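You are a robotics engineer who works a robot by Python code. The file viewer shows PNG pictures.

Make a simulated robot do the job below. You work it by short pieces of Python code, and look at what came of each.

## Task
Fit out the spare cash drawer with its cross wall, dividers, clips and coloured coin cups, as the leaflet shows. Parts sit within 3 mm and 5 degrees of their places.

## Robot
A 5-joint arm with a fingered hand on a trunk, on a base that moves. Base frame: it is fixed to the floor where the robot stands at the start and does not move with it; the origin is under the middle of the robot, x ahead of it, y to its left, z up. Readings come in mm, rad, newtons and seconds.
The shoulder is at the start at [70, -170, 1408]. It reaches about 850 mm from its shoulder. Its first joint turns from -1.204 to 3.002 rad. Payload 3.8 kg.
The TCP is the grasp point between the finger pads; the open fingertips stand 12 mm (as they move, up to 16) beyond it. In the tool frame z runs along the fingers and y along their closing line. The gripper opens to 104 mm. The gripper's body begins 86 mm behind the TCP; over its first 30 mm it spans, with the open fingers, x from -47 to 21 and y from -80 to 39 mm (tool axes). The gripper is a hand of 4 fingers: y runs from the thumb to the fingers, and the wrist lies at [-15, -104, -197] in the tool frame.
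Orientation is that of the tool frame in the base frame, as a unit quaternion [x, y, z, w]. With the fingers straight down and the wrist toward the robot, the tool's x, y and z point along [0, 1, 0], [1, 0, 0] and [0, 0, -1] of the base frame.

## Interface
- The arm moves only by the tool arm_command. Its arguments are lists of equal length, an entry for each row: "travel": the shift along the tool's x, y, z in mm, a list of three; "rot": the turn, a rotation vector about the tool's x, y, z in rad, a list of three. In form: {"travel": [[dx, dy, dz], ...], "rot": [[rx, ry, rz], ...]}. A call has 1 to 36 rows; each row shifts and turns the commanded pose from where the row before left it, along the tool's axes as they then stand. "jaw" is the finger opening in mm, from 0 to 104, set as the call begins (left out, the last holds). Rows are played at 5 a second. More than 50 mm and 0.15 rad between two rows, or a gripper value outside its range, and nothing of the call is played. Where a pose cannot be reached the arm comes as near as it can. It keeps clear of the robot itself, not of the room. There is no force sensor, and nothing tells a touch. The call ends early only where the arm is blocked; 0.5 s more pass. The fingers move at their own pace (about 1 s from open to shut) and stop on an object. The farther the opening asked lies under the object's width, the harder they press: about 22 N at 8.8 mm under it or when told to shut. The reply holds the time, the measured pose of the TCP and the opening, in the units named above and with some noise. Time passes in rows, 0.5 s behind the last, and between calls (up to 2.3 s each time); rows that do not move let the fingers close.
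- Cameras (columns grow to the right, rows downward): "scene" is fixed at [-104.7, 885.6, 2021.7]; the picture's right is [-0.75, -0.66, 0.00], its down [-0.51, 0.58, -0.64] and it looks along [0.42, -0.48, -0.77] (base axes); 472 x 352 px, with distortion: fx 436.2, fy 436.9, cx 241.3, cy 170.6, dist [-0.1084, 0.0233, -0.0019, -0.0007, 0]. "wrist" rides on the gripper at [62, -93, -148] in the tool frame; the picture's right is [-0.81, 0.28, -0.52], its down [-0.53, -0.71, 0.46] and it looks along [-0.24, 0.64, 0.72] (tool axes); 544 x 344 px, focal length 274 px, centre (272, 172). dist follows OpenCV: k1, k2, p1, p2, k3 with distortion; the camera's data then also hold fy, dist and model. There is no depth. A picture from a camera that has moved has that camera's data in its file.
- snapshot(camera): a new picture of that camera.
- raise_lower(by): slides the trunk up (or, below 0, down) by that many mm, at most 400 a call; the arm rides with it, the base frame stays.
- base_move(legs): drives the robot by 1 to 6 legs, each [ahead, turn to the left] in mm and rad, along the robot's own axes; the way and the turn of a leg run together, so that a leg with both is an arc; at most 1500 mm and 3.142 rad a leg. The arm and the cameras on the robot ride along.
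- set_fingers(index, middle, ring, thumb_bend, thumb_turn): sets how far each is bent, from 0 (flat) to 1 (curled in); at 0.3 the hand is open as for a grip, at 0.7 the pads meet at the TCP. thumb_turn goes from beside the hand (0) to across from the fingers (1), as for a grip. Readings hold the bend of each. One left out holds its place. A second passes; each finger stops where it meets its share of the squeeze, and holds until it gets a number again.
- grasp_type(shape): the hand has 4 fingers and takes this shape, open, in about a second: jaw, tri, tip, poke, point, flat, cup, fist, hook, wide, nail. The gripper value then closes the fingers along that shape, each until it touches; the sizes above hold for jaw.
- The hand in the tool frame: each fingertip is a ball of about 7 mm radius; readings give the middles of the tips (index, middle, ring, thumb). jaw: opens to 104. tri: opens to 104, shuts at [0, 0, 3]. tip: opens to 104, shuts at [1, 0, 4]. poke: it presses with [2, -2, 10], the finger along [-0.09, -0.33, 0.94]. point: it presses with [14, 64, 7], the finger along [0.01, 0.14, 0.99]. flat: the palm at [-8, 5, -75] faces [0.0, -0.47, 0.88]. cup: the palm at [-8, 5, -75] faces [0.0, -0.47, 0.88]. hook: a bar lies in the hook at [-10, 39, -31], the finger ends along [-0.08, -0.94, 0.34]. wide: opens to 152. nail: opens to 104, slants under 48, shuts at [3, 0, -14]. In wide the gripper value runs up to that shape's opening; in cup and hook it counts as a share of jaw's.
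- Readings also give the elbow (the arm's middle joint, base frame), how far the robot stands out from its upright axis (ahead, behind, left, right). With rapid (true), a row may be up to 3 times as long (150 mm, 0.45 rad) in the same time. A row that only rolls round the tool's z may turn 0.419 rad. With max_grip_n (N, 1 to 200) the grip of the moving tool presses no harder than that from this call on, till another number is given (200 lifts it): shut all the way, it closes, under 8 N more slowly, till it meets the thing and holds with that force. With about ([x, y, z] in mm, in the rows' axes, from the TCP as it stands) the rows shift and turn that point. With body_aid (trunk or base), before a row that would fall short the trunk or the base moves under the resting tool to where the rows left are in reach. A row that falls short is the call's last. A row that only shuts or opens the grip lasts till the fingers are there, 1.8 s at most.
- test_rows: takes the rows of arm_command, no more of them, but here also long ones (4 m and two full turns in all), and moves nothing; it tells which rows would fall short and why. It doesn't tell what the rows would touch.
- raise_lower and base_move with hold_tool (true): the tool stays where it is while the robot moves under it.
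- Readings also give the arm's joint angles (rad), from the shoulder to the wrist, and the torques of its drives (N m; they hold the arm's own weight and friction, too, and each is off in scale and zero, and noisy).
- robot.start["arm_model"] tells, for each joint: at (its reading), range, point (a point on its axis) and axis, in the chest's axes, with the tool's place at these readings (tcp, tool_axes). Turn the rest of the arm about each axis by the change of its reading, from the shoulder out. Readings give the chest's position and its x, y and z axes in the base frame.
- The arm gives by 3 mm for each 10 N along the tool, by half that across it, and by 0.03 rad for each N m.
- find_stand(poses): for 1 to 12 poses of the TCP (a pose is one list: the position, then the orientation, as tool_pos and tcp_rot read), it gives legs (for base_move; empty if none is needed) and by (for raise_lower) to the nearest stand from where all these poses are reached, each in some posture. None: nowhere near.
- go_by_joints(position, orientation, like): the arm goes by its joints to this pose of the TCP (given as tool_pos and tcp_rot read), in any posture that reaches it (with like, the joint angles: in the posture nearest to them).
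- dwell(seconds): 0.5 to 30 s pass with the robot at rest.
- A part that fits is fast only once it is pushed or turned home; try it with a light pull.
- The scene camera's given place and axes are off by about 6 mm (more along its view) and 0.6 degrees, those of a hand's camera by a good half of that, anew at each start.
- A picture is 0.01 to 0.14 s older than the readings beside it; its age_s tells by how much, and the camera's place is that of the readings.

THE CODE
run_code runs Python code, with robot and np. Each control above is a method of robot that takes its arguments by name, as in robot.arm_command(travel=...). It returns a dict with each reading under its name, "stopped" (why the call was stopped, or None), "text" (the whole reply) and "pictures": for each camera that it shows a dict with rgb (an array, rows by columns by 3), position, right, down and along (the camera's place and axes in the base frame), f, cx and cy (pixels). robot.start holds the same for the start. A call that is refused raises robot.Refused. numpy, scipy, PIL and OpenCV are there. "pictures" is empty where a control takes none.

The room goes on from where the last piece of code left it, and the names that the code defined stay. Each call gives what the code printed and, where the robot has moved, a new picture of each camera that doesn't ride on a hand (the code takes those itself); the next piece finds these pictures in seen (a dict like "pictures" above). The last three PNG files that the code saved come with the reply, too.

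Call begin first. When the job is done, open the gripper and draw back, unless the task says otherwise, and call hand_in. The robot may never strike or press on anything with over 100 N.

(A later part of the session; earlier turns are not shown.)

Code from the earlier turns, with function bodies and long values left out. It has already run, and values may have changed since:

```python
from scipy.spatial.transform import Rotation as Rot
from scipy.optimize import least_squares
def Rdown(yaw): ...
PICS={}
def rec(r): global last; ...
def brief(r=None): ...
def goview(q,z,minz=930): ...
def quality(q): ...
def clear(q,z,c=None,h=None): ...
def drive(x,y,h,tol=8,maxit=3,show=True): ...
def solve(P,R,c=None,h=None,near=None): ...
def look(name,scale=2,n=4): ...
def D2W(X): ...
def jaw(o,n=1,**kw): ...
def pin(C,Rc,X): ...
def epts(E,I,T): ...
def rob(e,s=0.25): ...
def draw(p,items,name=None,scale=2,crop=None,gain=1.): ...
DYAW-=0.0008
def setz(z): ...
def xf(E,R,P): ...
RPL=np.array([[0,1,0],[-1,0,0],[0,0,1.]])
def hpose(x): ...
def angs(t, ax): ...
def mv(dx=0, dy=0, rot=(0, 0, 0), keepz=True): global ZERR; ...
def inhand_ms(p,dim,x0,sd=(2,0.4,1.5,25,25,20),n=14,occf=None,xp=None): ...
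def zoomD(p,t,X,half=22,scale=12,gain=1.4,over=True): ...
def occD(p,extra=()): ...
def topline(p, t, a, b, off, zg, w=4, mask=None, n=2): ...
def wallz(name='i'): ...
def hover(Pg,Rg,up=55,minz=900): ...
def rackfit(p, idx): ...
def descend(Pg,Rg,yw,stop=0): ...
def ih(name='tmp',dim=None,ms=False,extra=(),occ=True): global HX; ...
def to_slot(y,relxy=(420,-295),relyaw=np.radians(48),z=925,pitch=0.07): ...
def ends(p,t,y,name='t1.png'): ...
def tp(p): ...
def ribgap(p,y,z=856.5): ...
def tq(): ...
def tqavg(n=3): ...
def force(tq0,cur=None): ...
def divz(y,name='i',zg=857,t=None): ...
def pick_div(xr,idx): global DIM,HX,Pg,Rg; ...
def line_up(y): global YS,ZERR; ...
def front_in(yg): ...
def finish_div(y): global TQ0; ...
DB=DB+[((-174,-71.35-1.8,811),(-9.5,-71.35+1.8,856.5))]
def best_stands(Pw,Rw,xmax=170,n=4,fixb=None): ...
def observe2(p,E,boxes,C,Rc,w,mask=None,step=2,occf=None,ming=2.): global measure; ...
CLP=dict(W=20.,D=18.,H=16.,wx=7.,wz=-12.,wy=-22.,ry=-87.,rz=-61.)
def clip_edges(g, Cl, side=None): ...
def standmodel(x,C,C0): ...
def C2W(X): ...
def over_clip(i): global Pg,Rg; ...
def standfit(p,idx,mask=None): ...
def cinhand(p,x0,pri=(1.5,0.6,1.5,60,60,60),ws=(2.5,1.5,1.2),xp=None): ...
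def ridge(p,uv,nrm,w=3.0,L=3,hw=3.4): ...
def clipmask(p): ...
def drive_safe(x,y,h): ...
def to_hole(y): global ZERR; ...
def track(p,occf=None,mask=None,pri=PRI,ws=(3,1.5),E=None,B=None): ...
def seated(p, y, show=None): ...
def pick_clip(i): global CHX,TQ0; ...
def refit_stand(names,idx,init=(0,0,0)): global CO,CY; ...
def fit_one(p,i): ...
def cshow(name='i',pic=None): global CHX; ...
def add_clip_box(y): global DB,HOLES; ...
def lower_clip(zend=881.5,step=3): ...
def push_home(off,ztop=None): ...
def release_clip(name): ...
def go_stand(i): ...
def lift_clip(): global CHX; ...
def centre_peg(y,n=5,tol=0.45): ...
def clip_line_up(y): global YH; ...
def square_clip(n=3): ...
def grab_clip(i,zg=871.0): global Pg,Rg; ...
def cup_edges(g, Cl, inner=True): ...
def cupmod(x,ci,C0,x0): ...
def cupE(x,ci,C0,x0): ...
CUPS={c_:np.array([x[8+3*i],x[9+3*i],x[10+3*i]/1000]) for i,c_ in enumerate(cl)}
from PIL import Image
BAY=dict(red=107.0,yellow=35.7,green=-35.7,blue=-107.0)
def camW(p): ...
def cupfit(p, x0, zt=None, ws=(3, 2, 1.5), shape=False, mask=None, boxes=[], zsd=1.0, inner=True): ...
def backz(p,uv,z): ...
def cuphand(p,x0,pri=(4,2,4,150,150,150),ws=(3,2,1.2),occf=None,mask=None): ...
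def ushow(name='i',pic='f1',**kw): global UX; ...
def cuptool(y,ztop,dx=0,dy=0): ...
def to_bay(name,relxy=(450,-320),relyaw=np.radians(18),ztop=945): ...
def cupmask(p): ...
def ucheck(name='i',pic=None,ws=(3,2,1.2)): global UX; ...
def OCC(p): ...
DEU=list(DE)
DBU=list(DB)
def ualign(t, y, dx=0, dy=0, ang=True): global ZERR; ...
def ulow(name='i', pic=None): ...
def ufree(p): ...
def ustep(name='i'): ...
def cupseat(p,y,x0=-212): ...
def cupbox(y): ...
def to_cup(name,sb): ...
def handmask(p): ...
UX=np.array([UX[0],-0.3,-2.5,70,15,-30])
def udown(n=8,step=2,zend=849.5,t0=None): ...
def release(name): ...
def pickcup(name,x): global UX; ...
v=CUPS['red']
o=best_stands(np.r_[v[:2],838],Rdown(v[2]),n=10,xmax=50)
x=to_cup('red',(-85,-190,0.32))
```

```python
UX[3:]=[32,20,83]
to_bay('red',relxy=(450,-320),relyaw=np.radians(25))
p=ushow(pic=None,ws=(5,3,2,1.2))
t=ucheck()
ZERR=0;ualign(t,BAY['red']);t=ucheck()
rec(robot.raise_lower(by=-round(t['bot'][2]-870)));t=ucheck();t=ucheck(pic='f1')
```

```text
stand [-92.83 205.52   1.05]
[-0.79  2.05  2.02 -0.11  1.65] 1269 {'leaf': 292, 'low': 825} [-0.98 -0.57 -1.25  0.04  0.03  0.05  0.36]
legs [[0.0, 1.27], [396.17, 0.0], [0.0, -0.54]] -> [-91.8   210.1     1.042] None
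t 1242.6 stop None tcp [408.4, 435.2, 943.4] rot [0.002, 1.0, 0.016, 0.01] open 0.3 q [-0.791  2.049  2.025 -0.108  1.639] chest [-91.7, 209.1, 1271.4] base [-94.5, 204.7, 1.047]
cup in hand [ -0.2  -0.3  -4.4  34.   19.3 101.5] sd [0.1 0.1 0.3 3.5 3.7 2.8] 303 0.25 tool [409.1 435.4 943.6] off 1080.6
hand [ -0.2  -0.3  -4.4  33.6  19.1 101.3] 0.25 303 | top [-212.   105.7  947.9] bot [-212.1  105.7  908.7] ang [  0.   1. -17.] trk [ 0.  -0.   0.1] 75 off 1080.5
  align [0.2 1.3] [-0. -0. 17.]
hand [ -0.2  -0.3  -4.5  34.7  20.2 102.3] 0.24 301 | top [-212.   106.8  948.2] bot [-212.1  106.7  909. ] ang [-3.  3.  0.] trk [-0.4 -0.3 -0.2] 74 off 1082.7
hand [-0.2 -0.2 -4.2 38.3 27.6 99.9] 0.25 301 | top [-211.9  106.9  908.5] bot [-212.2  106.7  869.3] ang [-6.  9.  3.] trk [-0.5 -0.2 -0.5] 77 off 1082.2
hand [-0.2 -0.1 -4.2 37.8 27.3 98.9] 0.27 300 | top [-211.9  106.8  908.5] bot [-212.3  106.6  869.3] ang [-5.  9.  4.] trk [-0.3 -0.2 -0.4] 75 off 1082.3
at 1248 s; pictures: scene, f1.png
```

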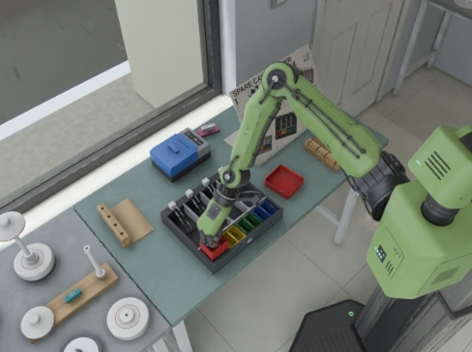

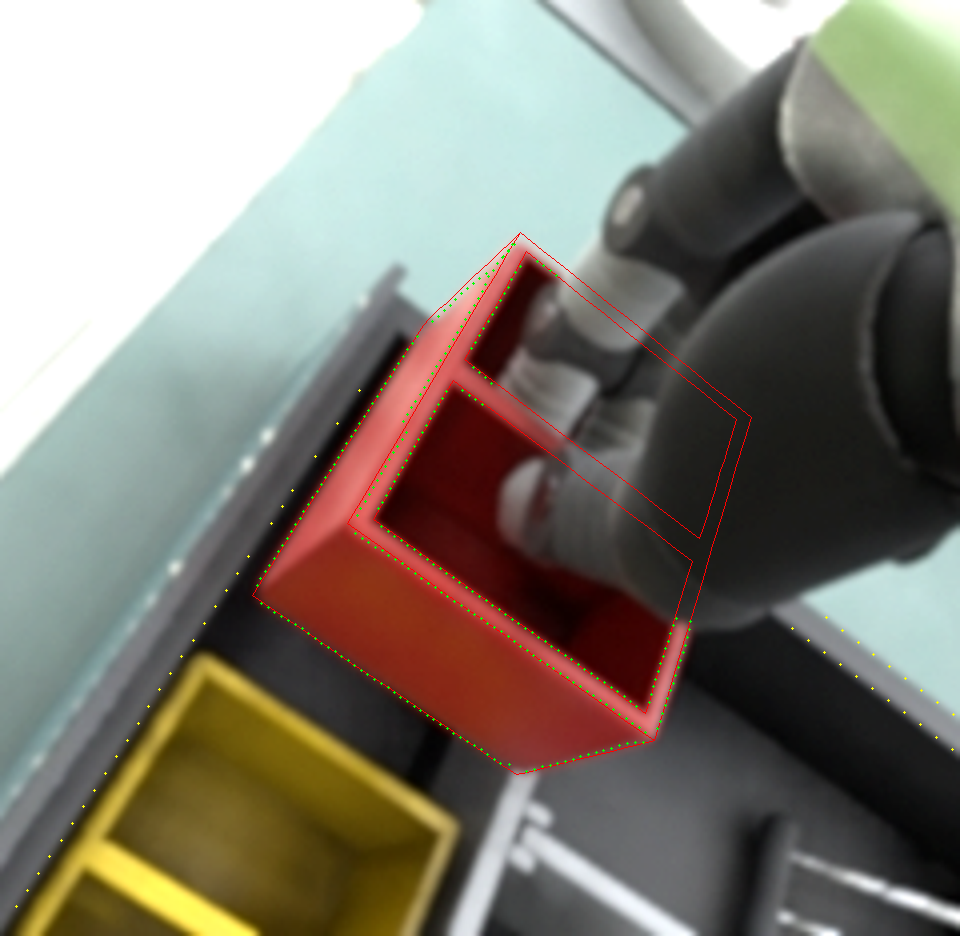

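```python
UX0=UX.copy()
rec(robot.raise_lower(by=-round(t['bot'][2]-853)));t=ucheck()
rec(robot.raise_lower(by=-round(t['bot'][2]-826)));t=ustep()
t=udown(n=10,t0=t)
```

```text
hand [ -0.3  -0.1  -4.   41.2  19.5 102.6] 0.2 298 | top [-212.1  107.1  892.7] bot [-212.1  106.8  853.5] ang [-9.  1. -0.] trk [-0.  -0.3 -0.4] 67 off 1082.7
   free: hand [ -0.2  -0.1  -3.9  42.5  19.3 100.2] 0.26 top [-211.8  107.   865.1] bot [-211.8  106.6  825.9] ang [-11.   0.   1.] off 1082.3 -221.0
   free: hand [ -0.3  -0.2  -4.4  35.9 -12.8  98.5] 0.27 top [-212.2  107.1  864. ] bot [-211.   107.1  824.8] ang [ -1. -31.   3.] off 1082.6 -223.0
   free: hand [-0.2 -0.1 -3.6 48.1 25.5 97.4] 0.25 top [-211.8  107.4  860.6] bot [-212.1  106.8  821.4] ang [-15.   7.   5.] off 1082.0 -225.0
   free: hand [ -0.4   0.   -3.7  46.    6.  102.1] 0.15 top [-211.9  107.7  859. ] bot [-211.5  107.2  819.8] ang [-12. -12.  -1.] off 1082.3 -227.0
   free: hand [ -0.4  -0.   -3.8  33.8  11.3 100.6] 0.17 top [-211.6  107.2  857.6] bot [-211.3  107.1  818.4] ang [-2. -7.  1.] off 1082.8 -229.0
   free: hand [ -0.4   0.   -3.7  41.8   7.9 101.8] 0.13 top [-211.8  107.9  854.8] bot [-211.4  107.6  815.6] ang [-8. -9. -0.] off 1082.1 -231.0
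   free: hand [ -1.7  -0.6  -3.7  18.   29.1 102.5] 0.11 top [-210.5  107.3  852.4] bot [-211.   107.9  813.2] ang [14. 13.  1.] off 1081.7 -233.0
   free: hand [ -1.5  -0.6  -3.8  19.4  17.6 103.3] 0.11 top [-210.8  107.   851.2] bot [-210.9  107.5  812. ] ang [13.  1. -1.] off 1082.4 -235.0
   free: hand [-1.2 -0.6 -3.9 37.1 19.9 94. ] 0.14 top [-211.1  108.4  850.3] bot [-211.1  108.3  811.1] ang [-3.  1.  7.] off 1083.4 -237.0
   free: hand [-1.3 -0.4 -4.1 36.4 17.2 98. ] 0.12 top [-210.9  108.5  850. ] bot [-210.8  108.4  810.8] ang [-3. -3.  3.] off 1084.8 -239.0
at 1262 s; pictures: scene, f1.png
```

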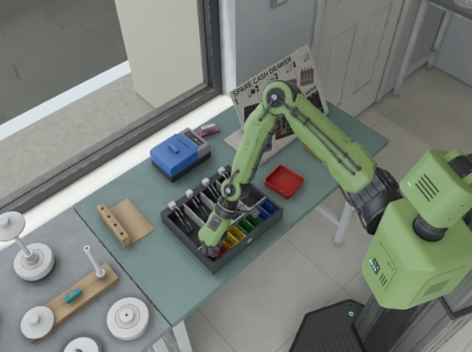

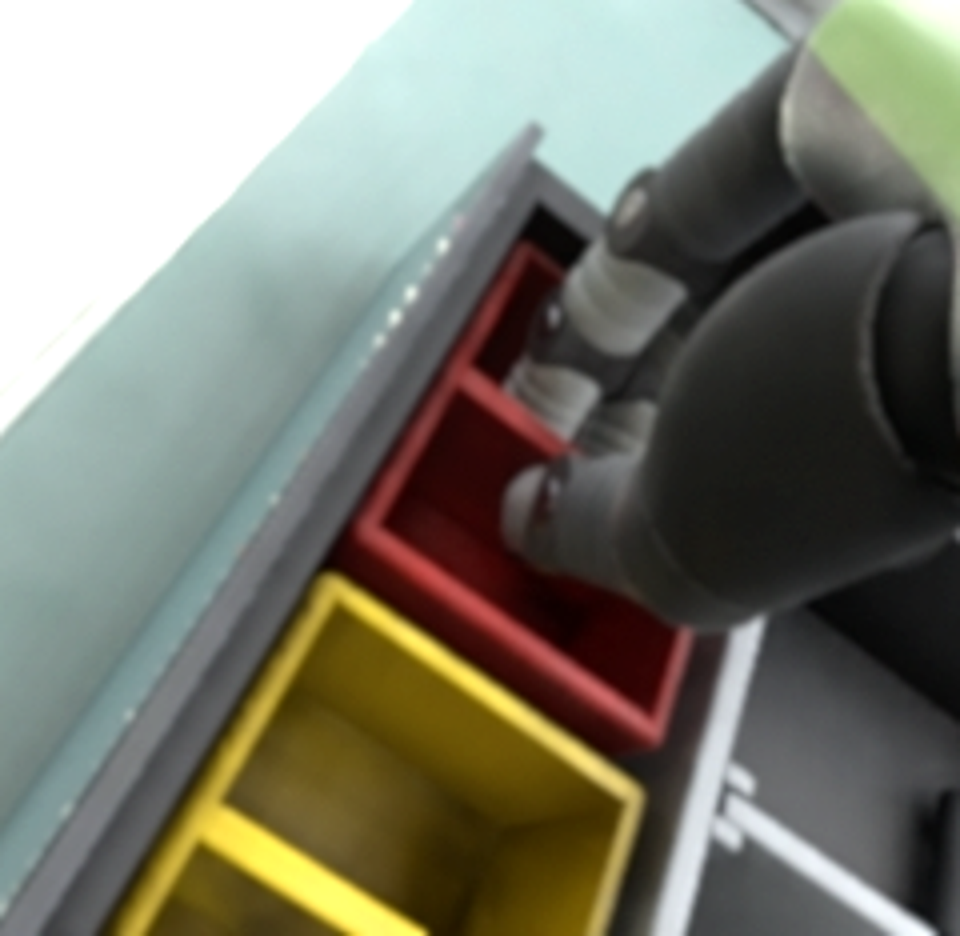

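```python
rec(robot.raise_lower(by=3))
r=rec(robot.set_fingers(thumb_bend=0.64))
r=rec(robot.set_fingers(index=0.68,middle=0.69));print(r['fingertips'],r['bend'],r['opening'])
rec(robot.raise_lower(by=5));rec(robot.raise_lower(by=12))
p=look('i',0);draw(p,[],'f1.png',3,crop=(130,110,370,344),gain=1.7)
rec(robot.raise_lower(by=50))
p=look('seat_red',0);x,it=cupseat(p,BAY['red']);draw(p,it,'f2.png',2.4,gain=1.6)
DBU.append(cupbox(BAY['red']))
```

```text
[[7.9, 10.9, 3.0], [-8.0, 5.7, 3.8], [-25.4, -4.2, -65.7], [-1.3, -15.4, 2.4]] [0.68, 0.7, 1.0, 0.66, 1.0] 12.6
cup at y 107.0: top [-211.5  106.4  851.1] ang [-2.  3.  1.] sd [ 0.2  0.4  0.7 12.1 17.3  6.3] 214
at 1269 s; pictures: scene, f1.png, f2.png
```

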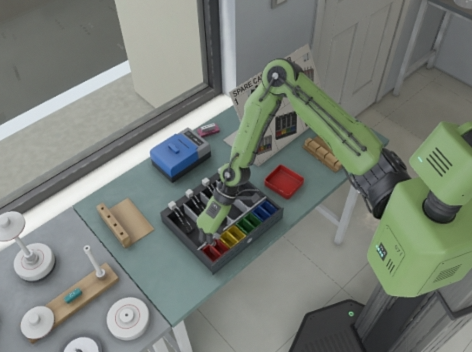

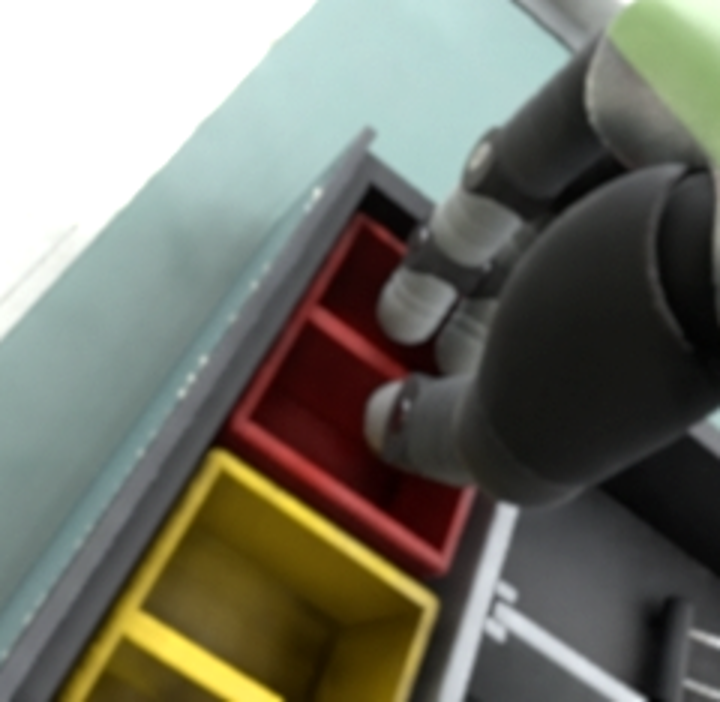

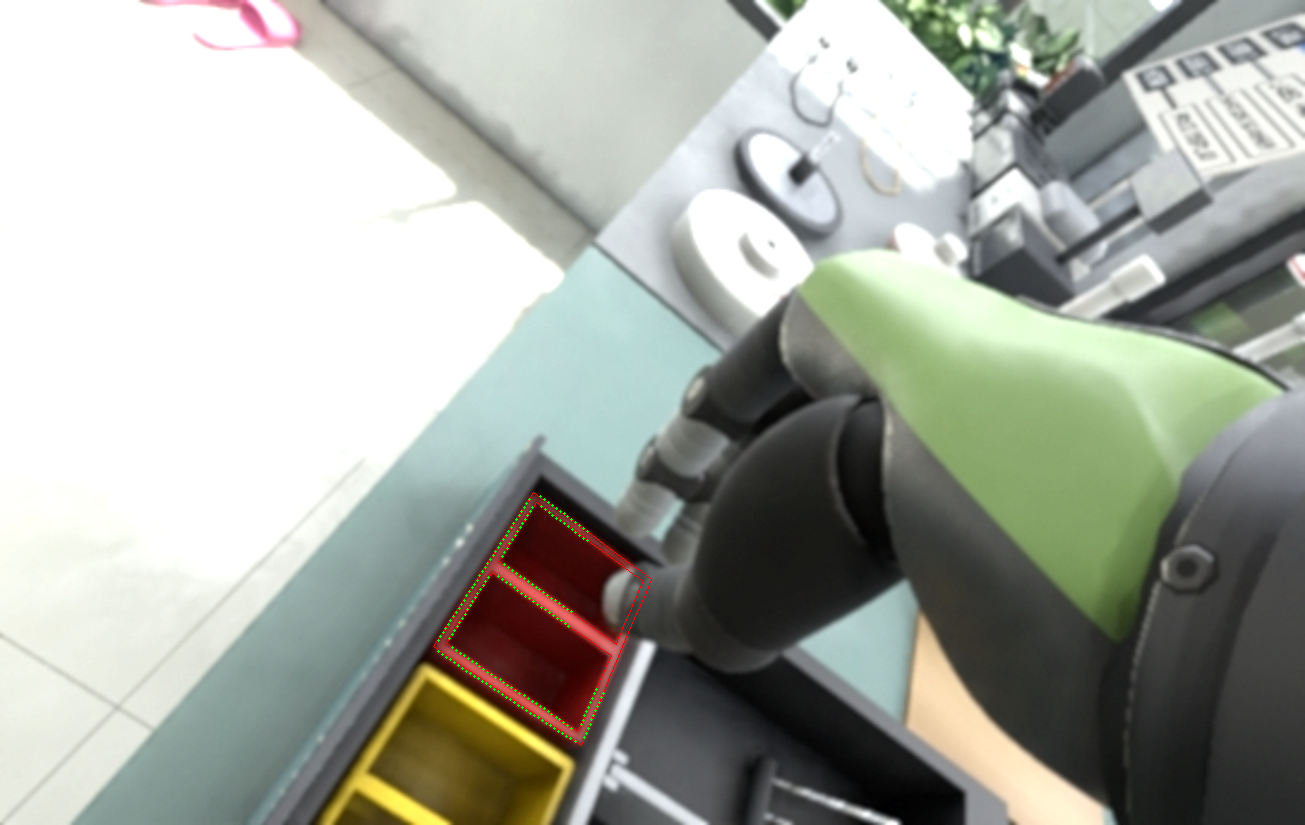

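```python
setz(1470)
Pw=D2W([-40,-120,985]);Rw=Rdown(DYAW+np.pi/2-0.25)
o=best_stands(Pw,Rw,n=3,xmax=40)
sb=o[0][1];print(clear(o[0][2],o[0][3],np.r_[sb[:2],0],sb[2]))
```

```text
1.75 [ 8.65 33.45  0.88] [-0.81  2.18  1.99 -0.17  1.91] 1299 rel 20 475 -325 [-0.9  -0.51 -2.52  0.03  0.03  0.05  0.35]
  1.81 [ 24.22 129.17   0.71] [-0.79  2.14  2.06 -0.12  1.74] 1301 rel 30 450 -300 [-0.98 -0.66 -1.64  0.04  0.03  0.05  0.36]
  1.85 [  7.92 148.13   0.71] [-0.81  2.08  1.98 -0.06  1.68] 1316 rel 30 450 -325 [-0.98 -0.52 -1.68  0.04  0.03  0.05  0.34]
{'leaf': 122, 'low': 960}
at 1272 s; pictures: scene
```

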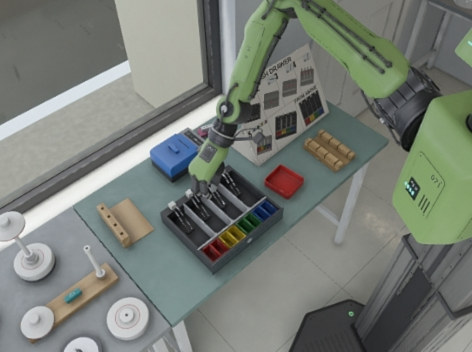

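```python
drive(0,140,0.72)
q,z=solve(Pw,Rw);print(clear(q,z));goview(q,z,minz=970)
p=look('z1',0);its=[]
for k,y in BAY.items():
    x,it=cupseat(p,y);its+=it[:1]
print(p['trk']['x'],p['trk']['med'])
draw(p,[],'f1.png',2.4,gain=1.4)
```

```text
legs [[0.0, -1.69], [113.28, 0.0], [0.0, 1.36]] -> [ -2.1   138.9     0.713] None
{'leaf': 122, 'low': 960}
t 1284.0 stop None tcp [562.1, 196.5, 984.1] rot [0.168, 0.986, 0.0, 0.001] open 10.8 q [-0.796  2.124  1.958 -0.028  1.724] chest [-1.8, 139.3, 1302.6] base [-2.3, 138.1, 0.712]
cup at y 107.0: top [-211.8  107.9  850.1] ang [-14.  -9.   9.] sd [ 0.5  1.4  1.3 10.4 14.1  9.3] 192
cup at y 35.7: top [-211.1   36.4  850.2] ang [-20.  -4.   6.] sd [ 0.4  1.   1.2  8.7 12.7  6.8] 211
cup at y -35.7: top [-211.5  -35.9  850. ] ang [-12.   1.  11.] sd [ 0.4  0.6  1.2  9.1 11.8  5.1] 281
cup at y -107.0: top [-212.  -106.5  850.5] ang [-1.  6.  2.] sd [ 0.4  0.5  1.7 18.8 27.7  6.7] 183
[-0.688 -0.835 -0.024  1.442  0.803 -0.321] 0.11196729092649683
at 1285 s; pictures: scene, f1.png
```

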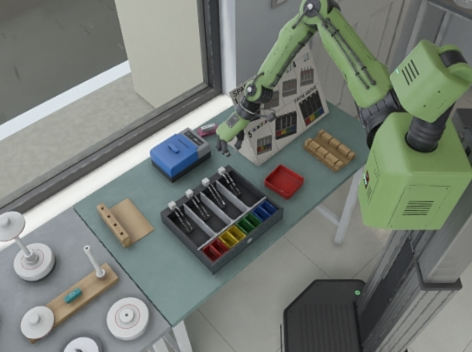

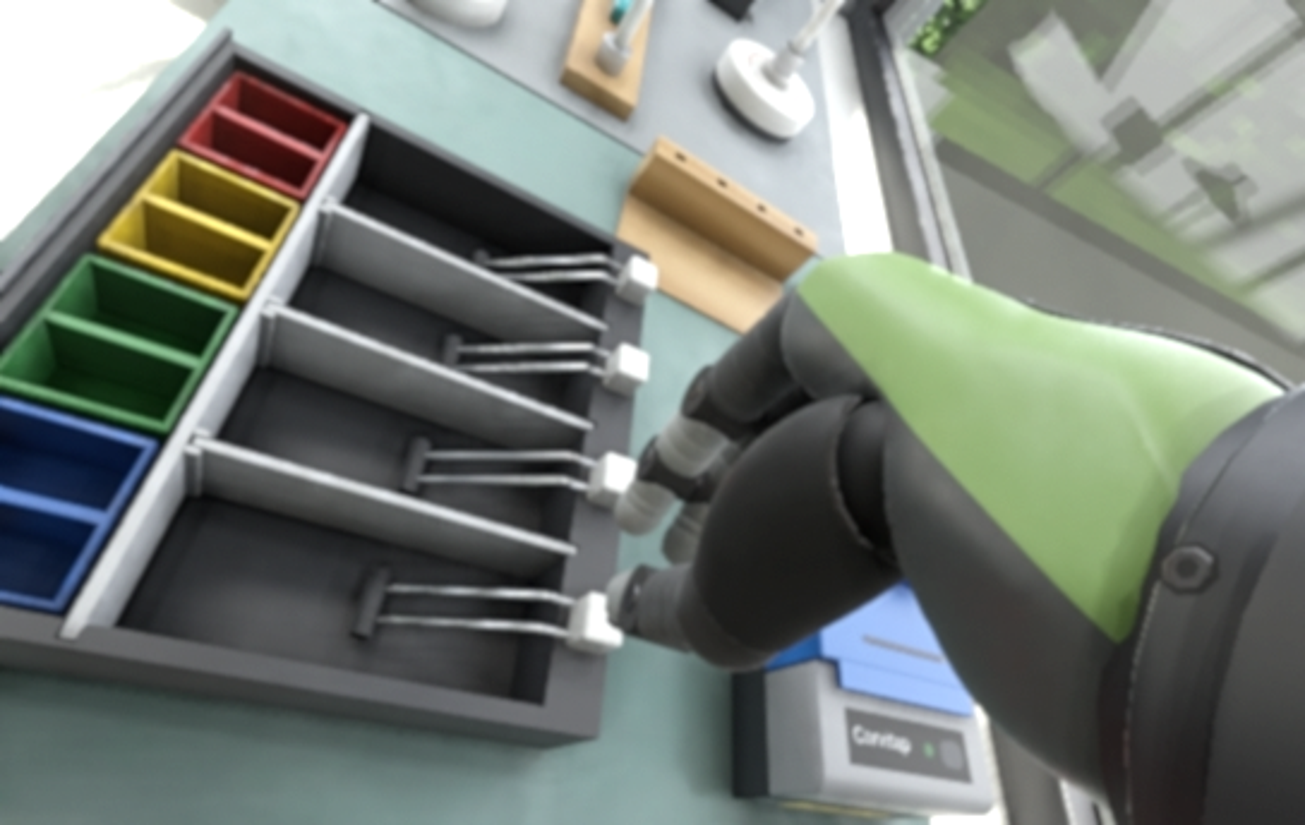

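```python
for y in (107,35.7,-35.7,-107):
    try: seated(p,y)
    except Exception as e: print(y,e)
t=track(p,mask=handmask(p),E=DEU,B=DBU)
for y in (71.35,0,-71.35): divz(y,'z1',zg=856.5,t=t)
z_,n,uv=topline(p,t,(-176.6,142),(-176.6,-142),np.array([2.3,0]),856.5,w=3);print('wall',z_,n)
setz(1450)
rec(robot.grasp_type(shape='jaw'));jaw(104,n=2)
r=rec(robot.base_move(legs=[[-150,0],[0,-0.55]]));brief()
a=robot.start['pictures']['scene']['rgb'];b=robot.snapshot(camera='scene')['pictures']['scene']['rgb']
Image.fromarray(a).resize((1180,880),Image.LANCZOS).save('s_start.png');Image.fromarray(b).resize((1180,880),Image.LANCZOS).save('s_end.png')
```

```text
clip at y 107.0: top [ -0.1 106.  879.7] tilt [ 45.  13. -12.] sd [ 0.6  0.7  0.6 25.6 25.6 22.3] 47
clip at y 35.7: top [ -0.1  35.3 878.9] tilt [ 16.   7. -21.] sd [ 0.6  0.7  0.7 24.4 27.6 18. ] 55
clip at y -35.7: top [ -0.  -35.7 878. ] tilt [  0.  11. -30.] sd [ 1.3  0.8  1.4 30.  49.  21.3] 35
clip at y -107.0: top [   0. -107.  878.] tilt [  4.  15. -30.] sd [ 1.2  0.6  1.9 23.2 47.5 12.8] 41
tool [ -39.8 -120.1  984.4] trunk -104.0 divider top (front,back) [857.6 858.6] 39
tool [ -39.8 -120.1  984.4] trunk -104.0 divider top (front,back) [856.9 857.4] 44
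tool [ -39.8 -120.1  984.4] trunk -104.0 divider top (front,back) [856.6 857.5] 50
wall [855.833 855.291] 77
jaw 104 -> 98.3 [0.31, 0.3, 0.3, 0.33, 0.97] [[6.7, 56.2, 4.3], [-10.7, 58.7, 3.6], [-26.9, 58.8, -0.1], [-1.0, -60.0, 1.9]] None
t 1291.1 stop None tcp [391.2, -208.3, 1130.8] rot [0.432, 0.902, 0.002, 0.0] open 98.3 q [-0.796  2.117  1.957 -0.028  1.719] chest [-116.3, 41.2, 1450.1] base [-114.1, 36.6, 0.159]
at 1291 s; pictures: scene, s_start.png, s_end.png
```

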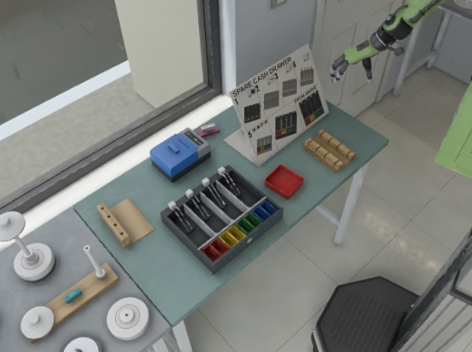

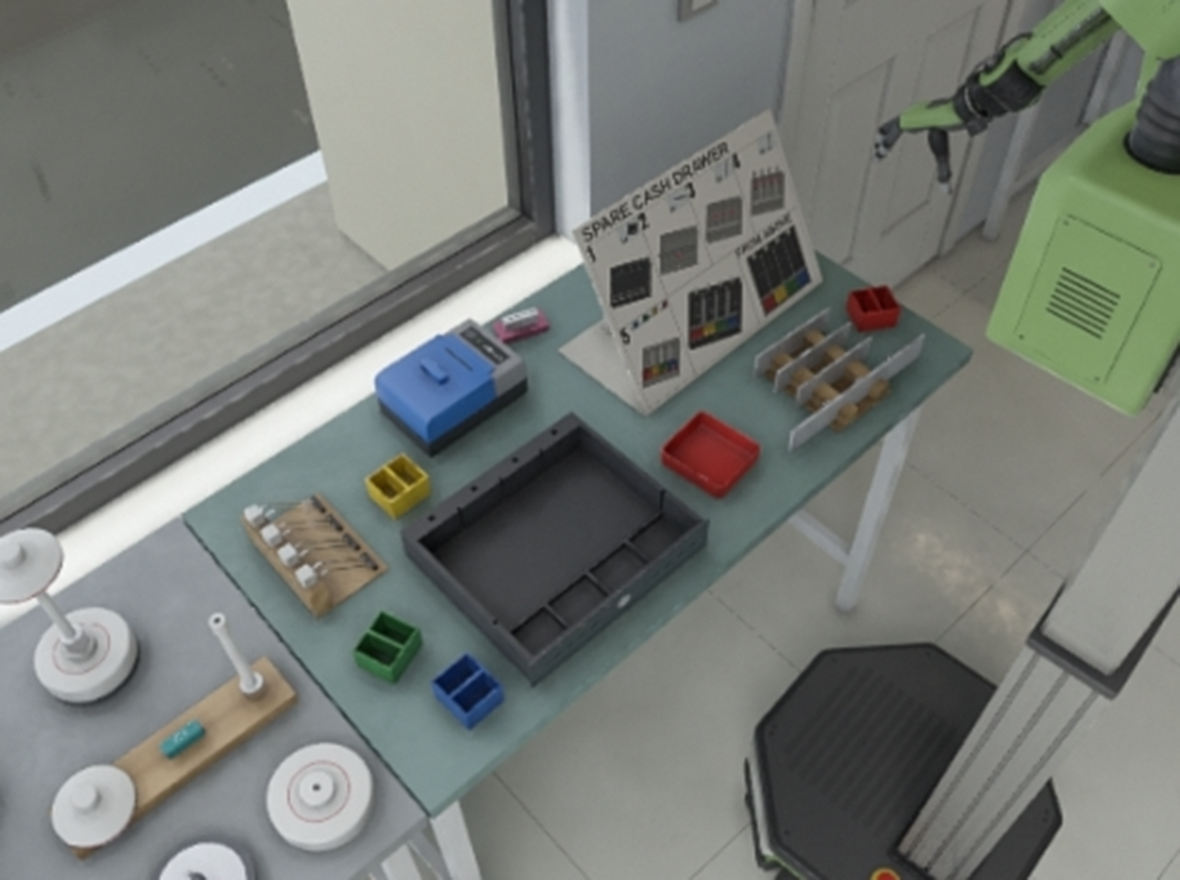

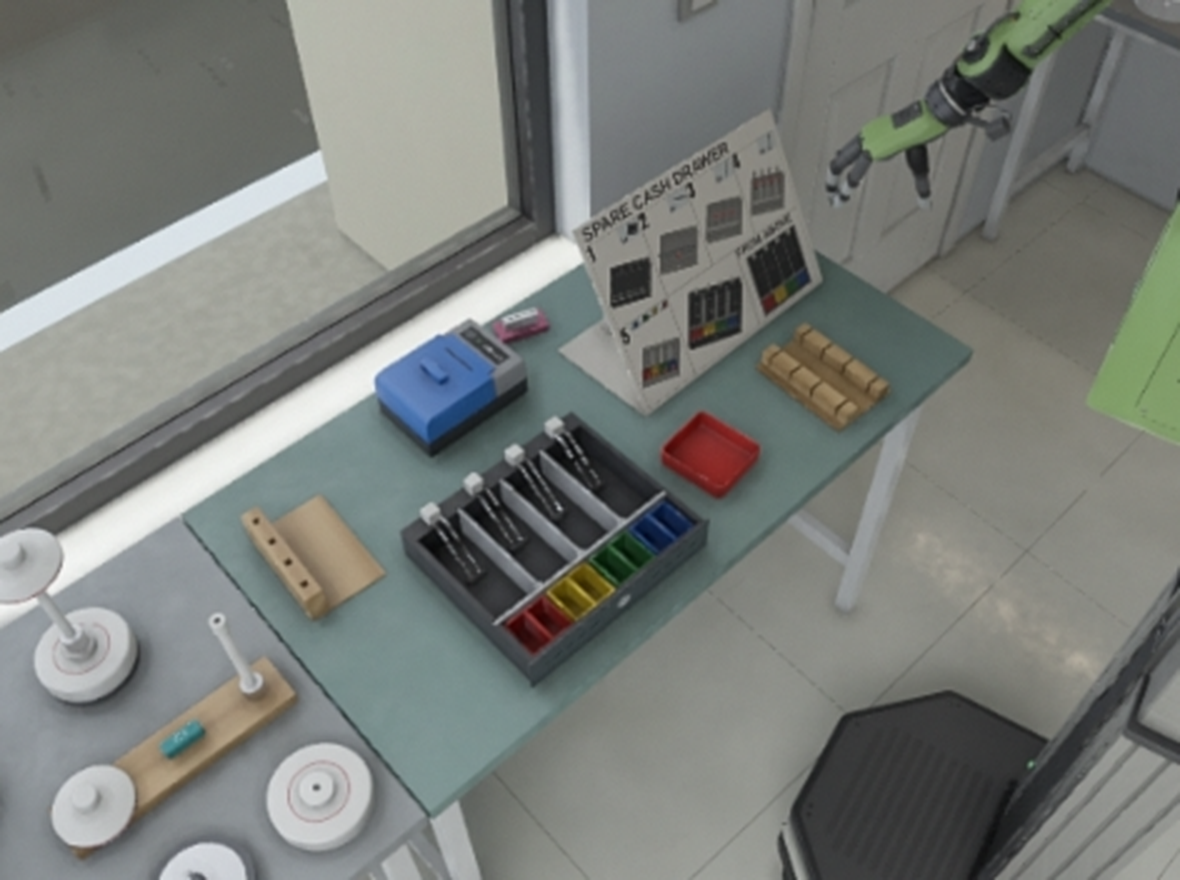

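```python
p=PICS['yellow1'];its=[]
for y in (107,35.7):
    x,it=seated(p,y);its+=it
t=p['trk'];print(t['x'],t['n'],t['med'])
draw(p,its,'f1.png',6,crop=(0,115,190,285),gain=1.2)
draw(p,[],'f2.png',6,crop=(0,115,190,285),gain=1.2)
for k in('e1','e2'):
    for y in (107,35.7):seated(PICS[k],y)
```

```text
clip at y 107.0: top [  0.5 106.8 879. ] tilt [ 9. 36. -7.] sd [ 0.2  0.4  0.6 12.4 13.4 10.3] 101
clip at y 35.7: top [ -0.2  35.7 877.7] tilt [  1.   6. -18.] sd [ 1.4  1.3  2.7 54.2 57.6 29.6] 3
[-0.452 -0.267 -0.065 -0.091 -0.155 -0.378] 146 0.15957174500222576
clip at y 107.0: top [  0.  107.1 877.9] tilt [ -2.  15. -12.] sd [ 1.2  0.5  1.7 20.2 46.8 10.6] 48
clip at y 35.7: top [ -0.1  35.9 877.7] tilt [-6.  8.  4.] sd [ 1.2  0.3  2.7 15.3 46.9 10.5] 42
clip at y 107.0: top [ -0.7 106.8 879.1] tilt [ 16.  -9. -12.] sd [ 0.6  0.4  0.8 14.3 24.7  8.8] 97
clip at y 35.7: top [  0.5  35.6 878.5] tilt [ 6. 34.  4.] sd [ 1.2  0.3  2.2 16.6 45.2 10.3] 52
at 1291 s; pictures: f1.png, f2.png
```

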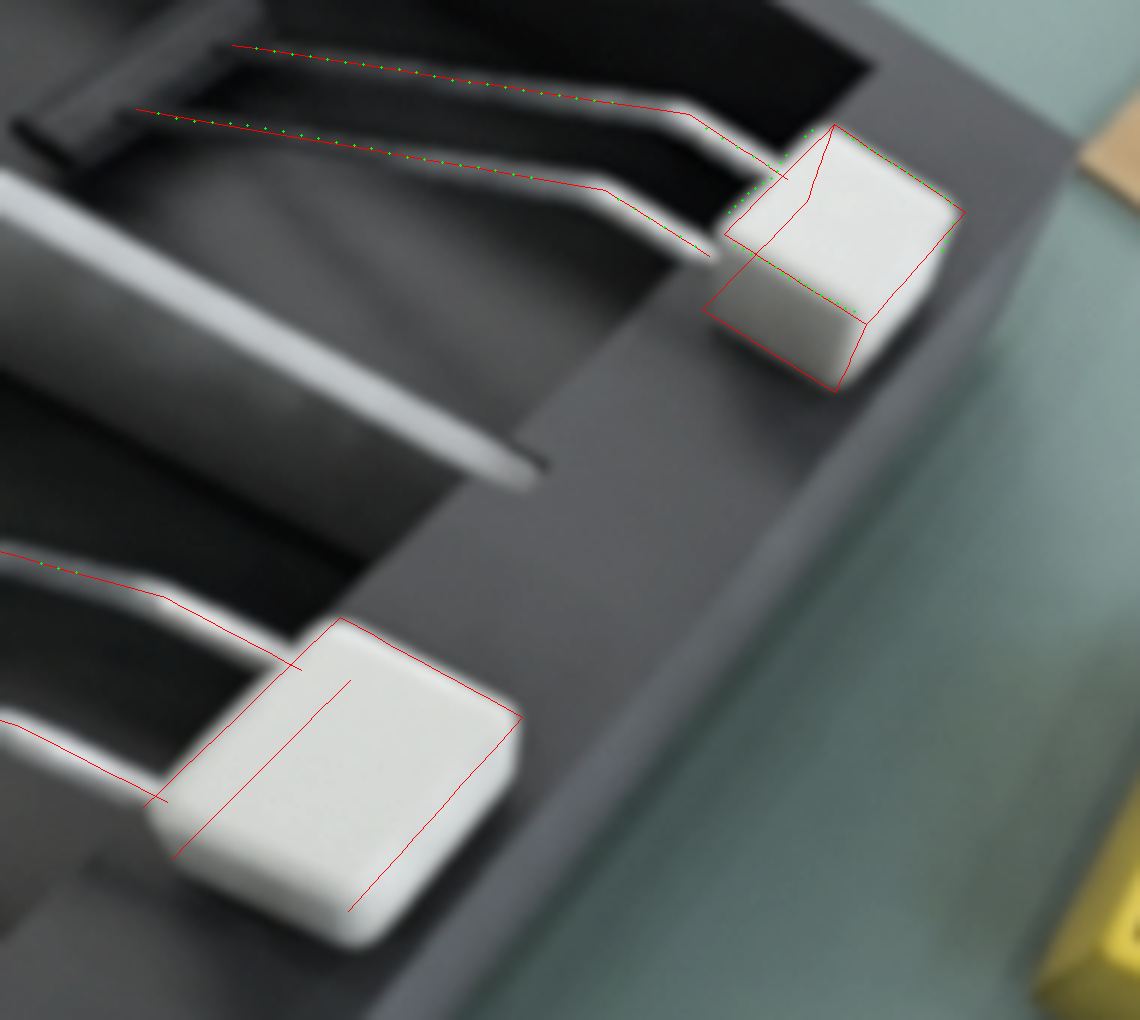

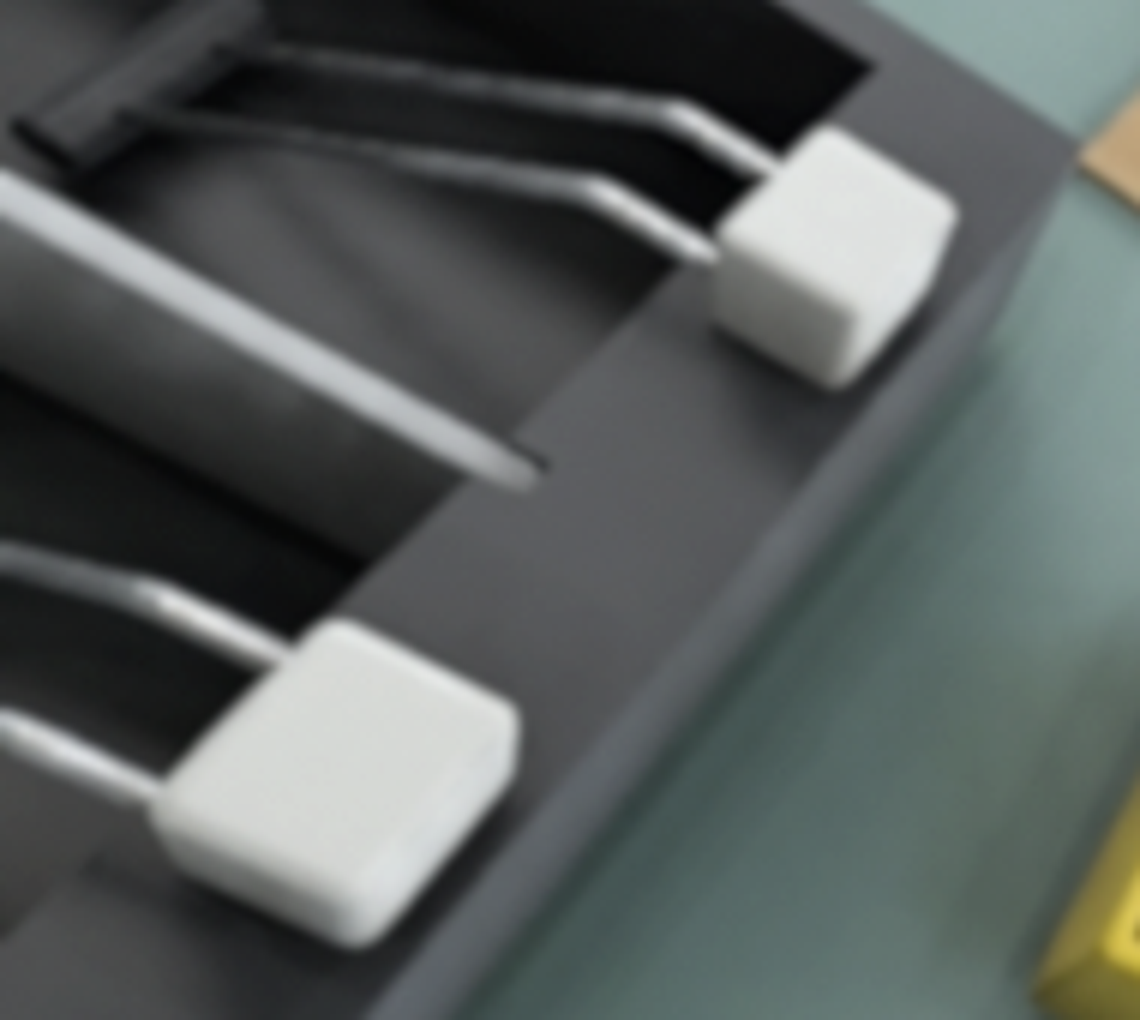

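```python
names=['e1','e2','e3','z1','yellow1','seat_green','seat_yellow','seat_red','b1']
for k in names: track(PICS[k],mask=handmask(PICS[k]),E=DEU,B=DBU if k in('z1','seat_red') else DB)
E0=[e for e in clip_edges(CLP,np.array([0,-100,100.])) if e[2]=='wire'];print([(e[0].round(1),e[1].round(1)) for e in E0],CLP)
def wirefit(y,names):
    x=np.array([0,y,877.5,0,0,0.]);x0=x.copy();mod=lambda x:xf(E0,Rot.from_rotvec(x[3:]/1000).as_matrix()@RPL,x[:3])
    for w in(3,2,1.5):
        O=[]
        for k in names:
            p=PICS[k];t=p['trk'];I,T,uv,nr,g=observe2(p,mod(x),DB,t['C'],t['Rc'],w,mask=handmask(p),step=1.0)
            if len(I)>5:O.append((t['C'],t['Rc'],I.astype(int),T,uv,nr,g))
        f=lambda x:np.r_[np.concatenate([rob(((pin(C,Rc,epts(mod(x),I,T)[0])[0]-uv)*nr).sum(1))*g*.5 for C,Rc,I,T,uv,nr,g in O]),(x-x0)/[0.5,0.5,4,40,40,60]]
        o=least_squares(f,x);x=o.x
    print('y %.1f'%y,x.round(1),'sd',np.sqrt(np.diag(np.linalg.inv(o.jac.T@o.jac))).round(1),[len(a[2]) for a in O])
for y in(107,35.67,-35.67,-107):wirefit(y,names)
```

```text
[(array([  7. , -10.7, -11.5]), array([  7. , -23.5, -11.5])), (array([  7. , -23.5, -11.5]), array([  7. , -82. , -60.6])), (array([ -7. , -10.7, -11.5]), array([ -7. , -23.5, -11.5])), (array([ -7. , -23.5, -11.5]), array([ -7. , -82. , -60.6]))] {'W': 19.491891745535824, 'D': 17.35488085196348, 'H': 18.48077015795489, 'wx': 7.019564186200211, 'wz': -11.531258462996018, 'wy': -23.541524145597155, 'ry': -87.0, 'rz': -64.35622054710447}
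y 107.0 [  0.  107.  878.7   4.3  38.4  -0.5] sd [0.3 0.2 0.3 6.8 4.8 5.6] [74, 84, 33, 44, 83, 19]
y 35.7 [  0.1  36.  878.5   9.2  38.   17.5] sd [ 0.4  0.1  0.5 12.4  7.2  9.2] [70, 78, 52, 27, 7, 74]
y -35.7 [ -0.  -35.5 878.7   9.5  43.1   1.4] sd [ 0.4  0.1  0.4 11.   4.9  8.5] [59, 74, 44, 59, 80]
y -107.0 [  -0.2 -107.   878.1    7.8   42.5  -15.9] sd [ 0.4  0.2  0.5 11.3  5.4  8.9] [38, 44, 69]
at 1291 s; pictures: none, as the robot has not moved
```

Request:
hand_in()

```text
Handed in.
```

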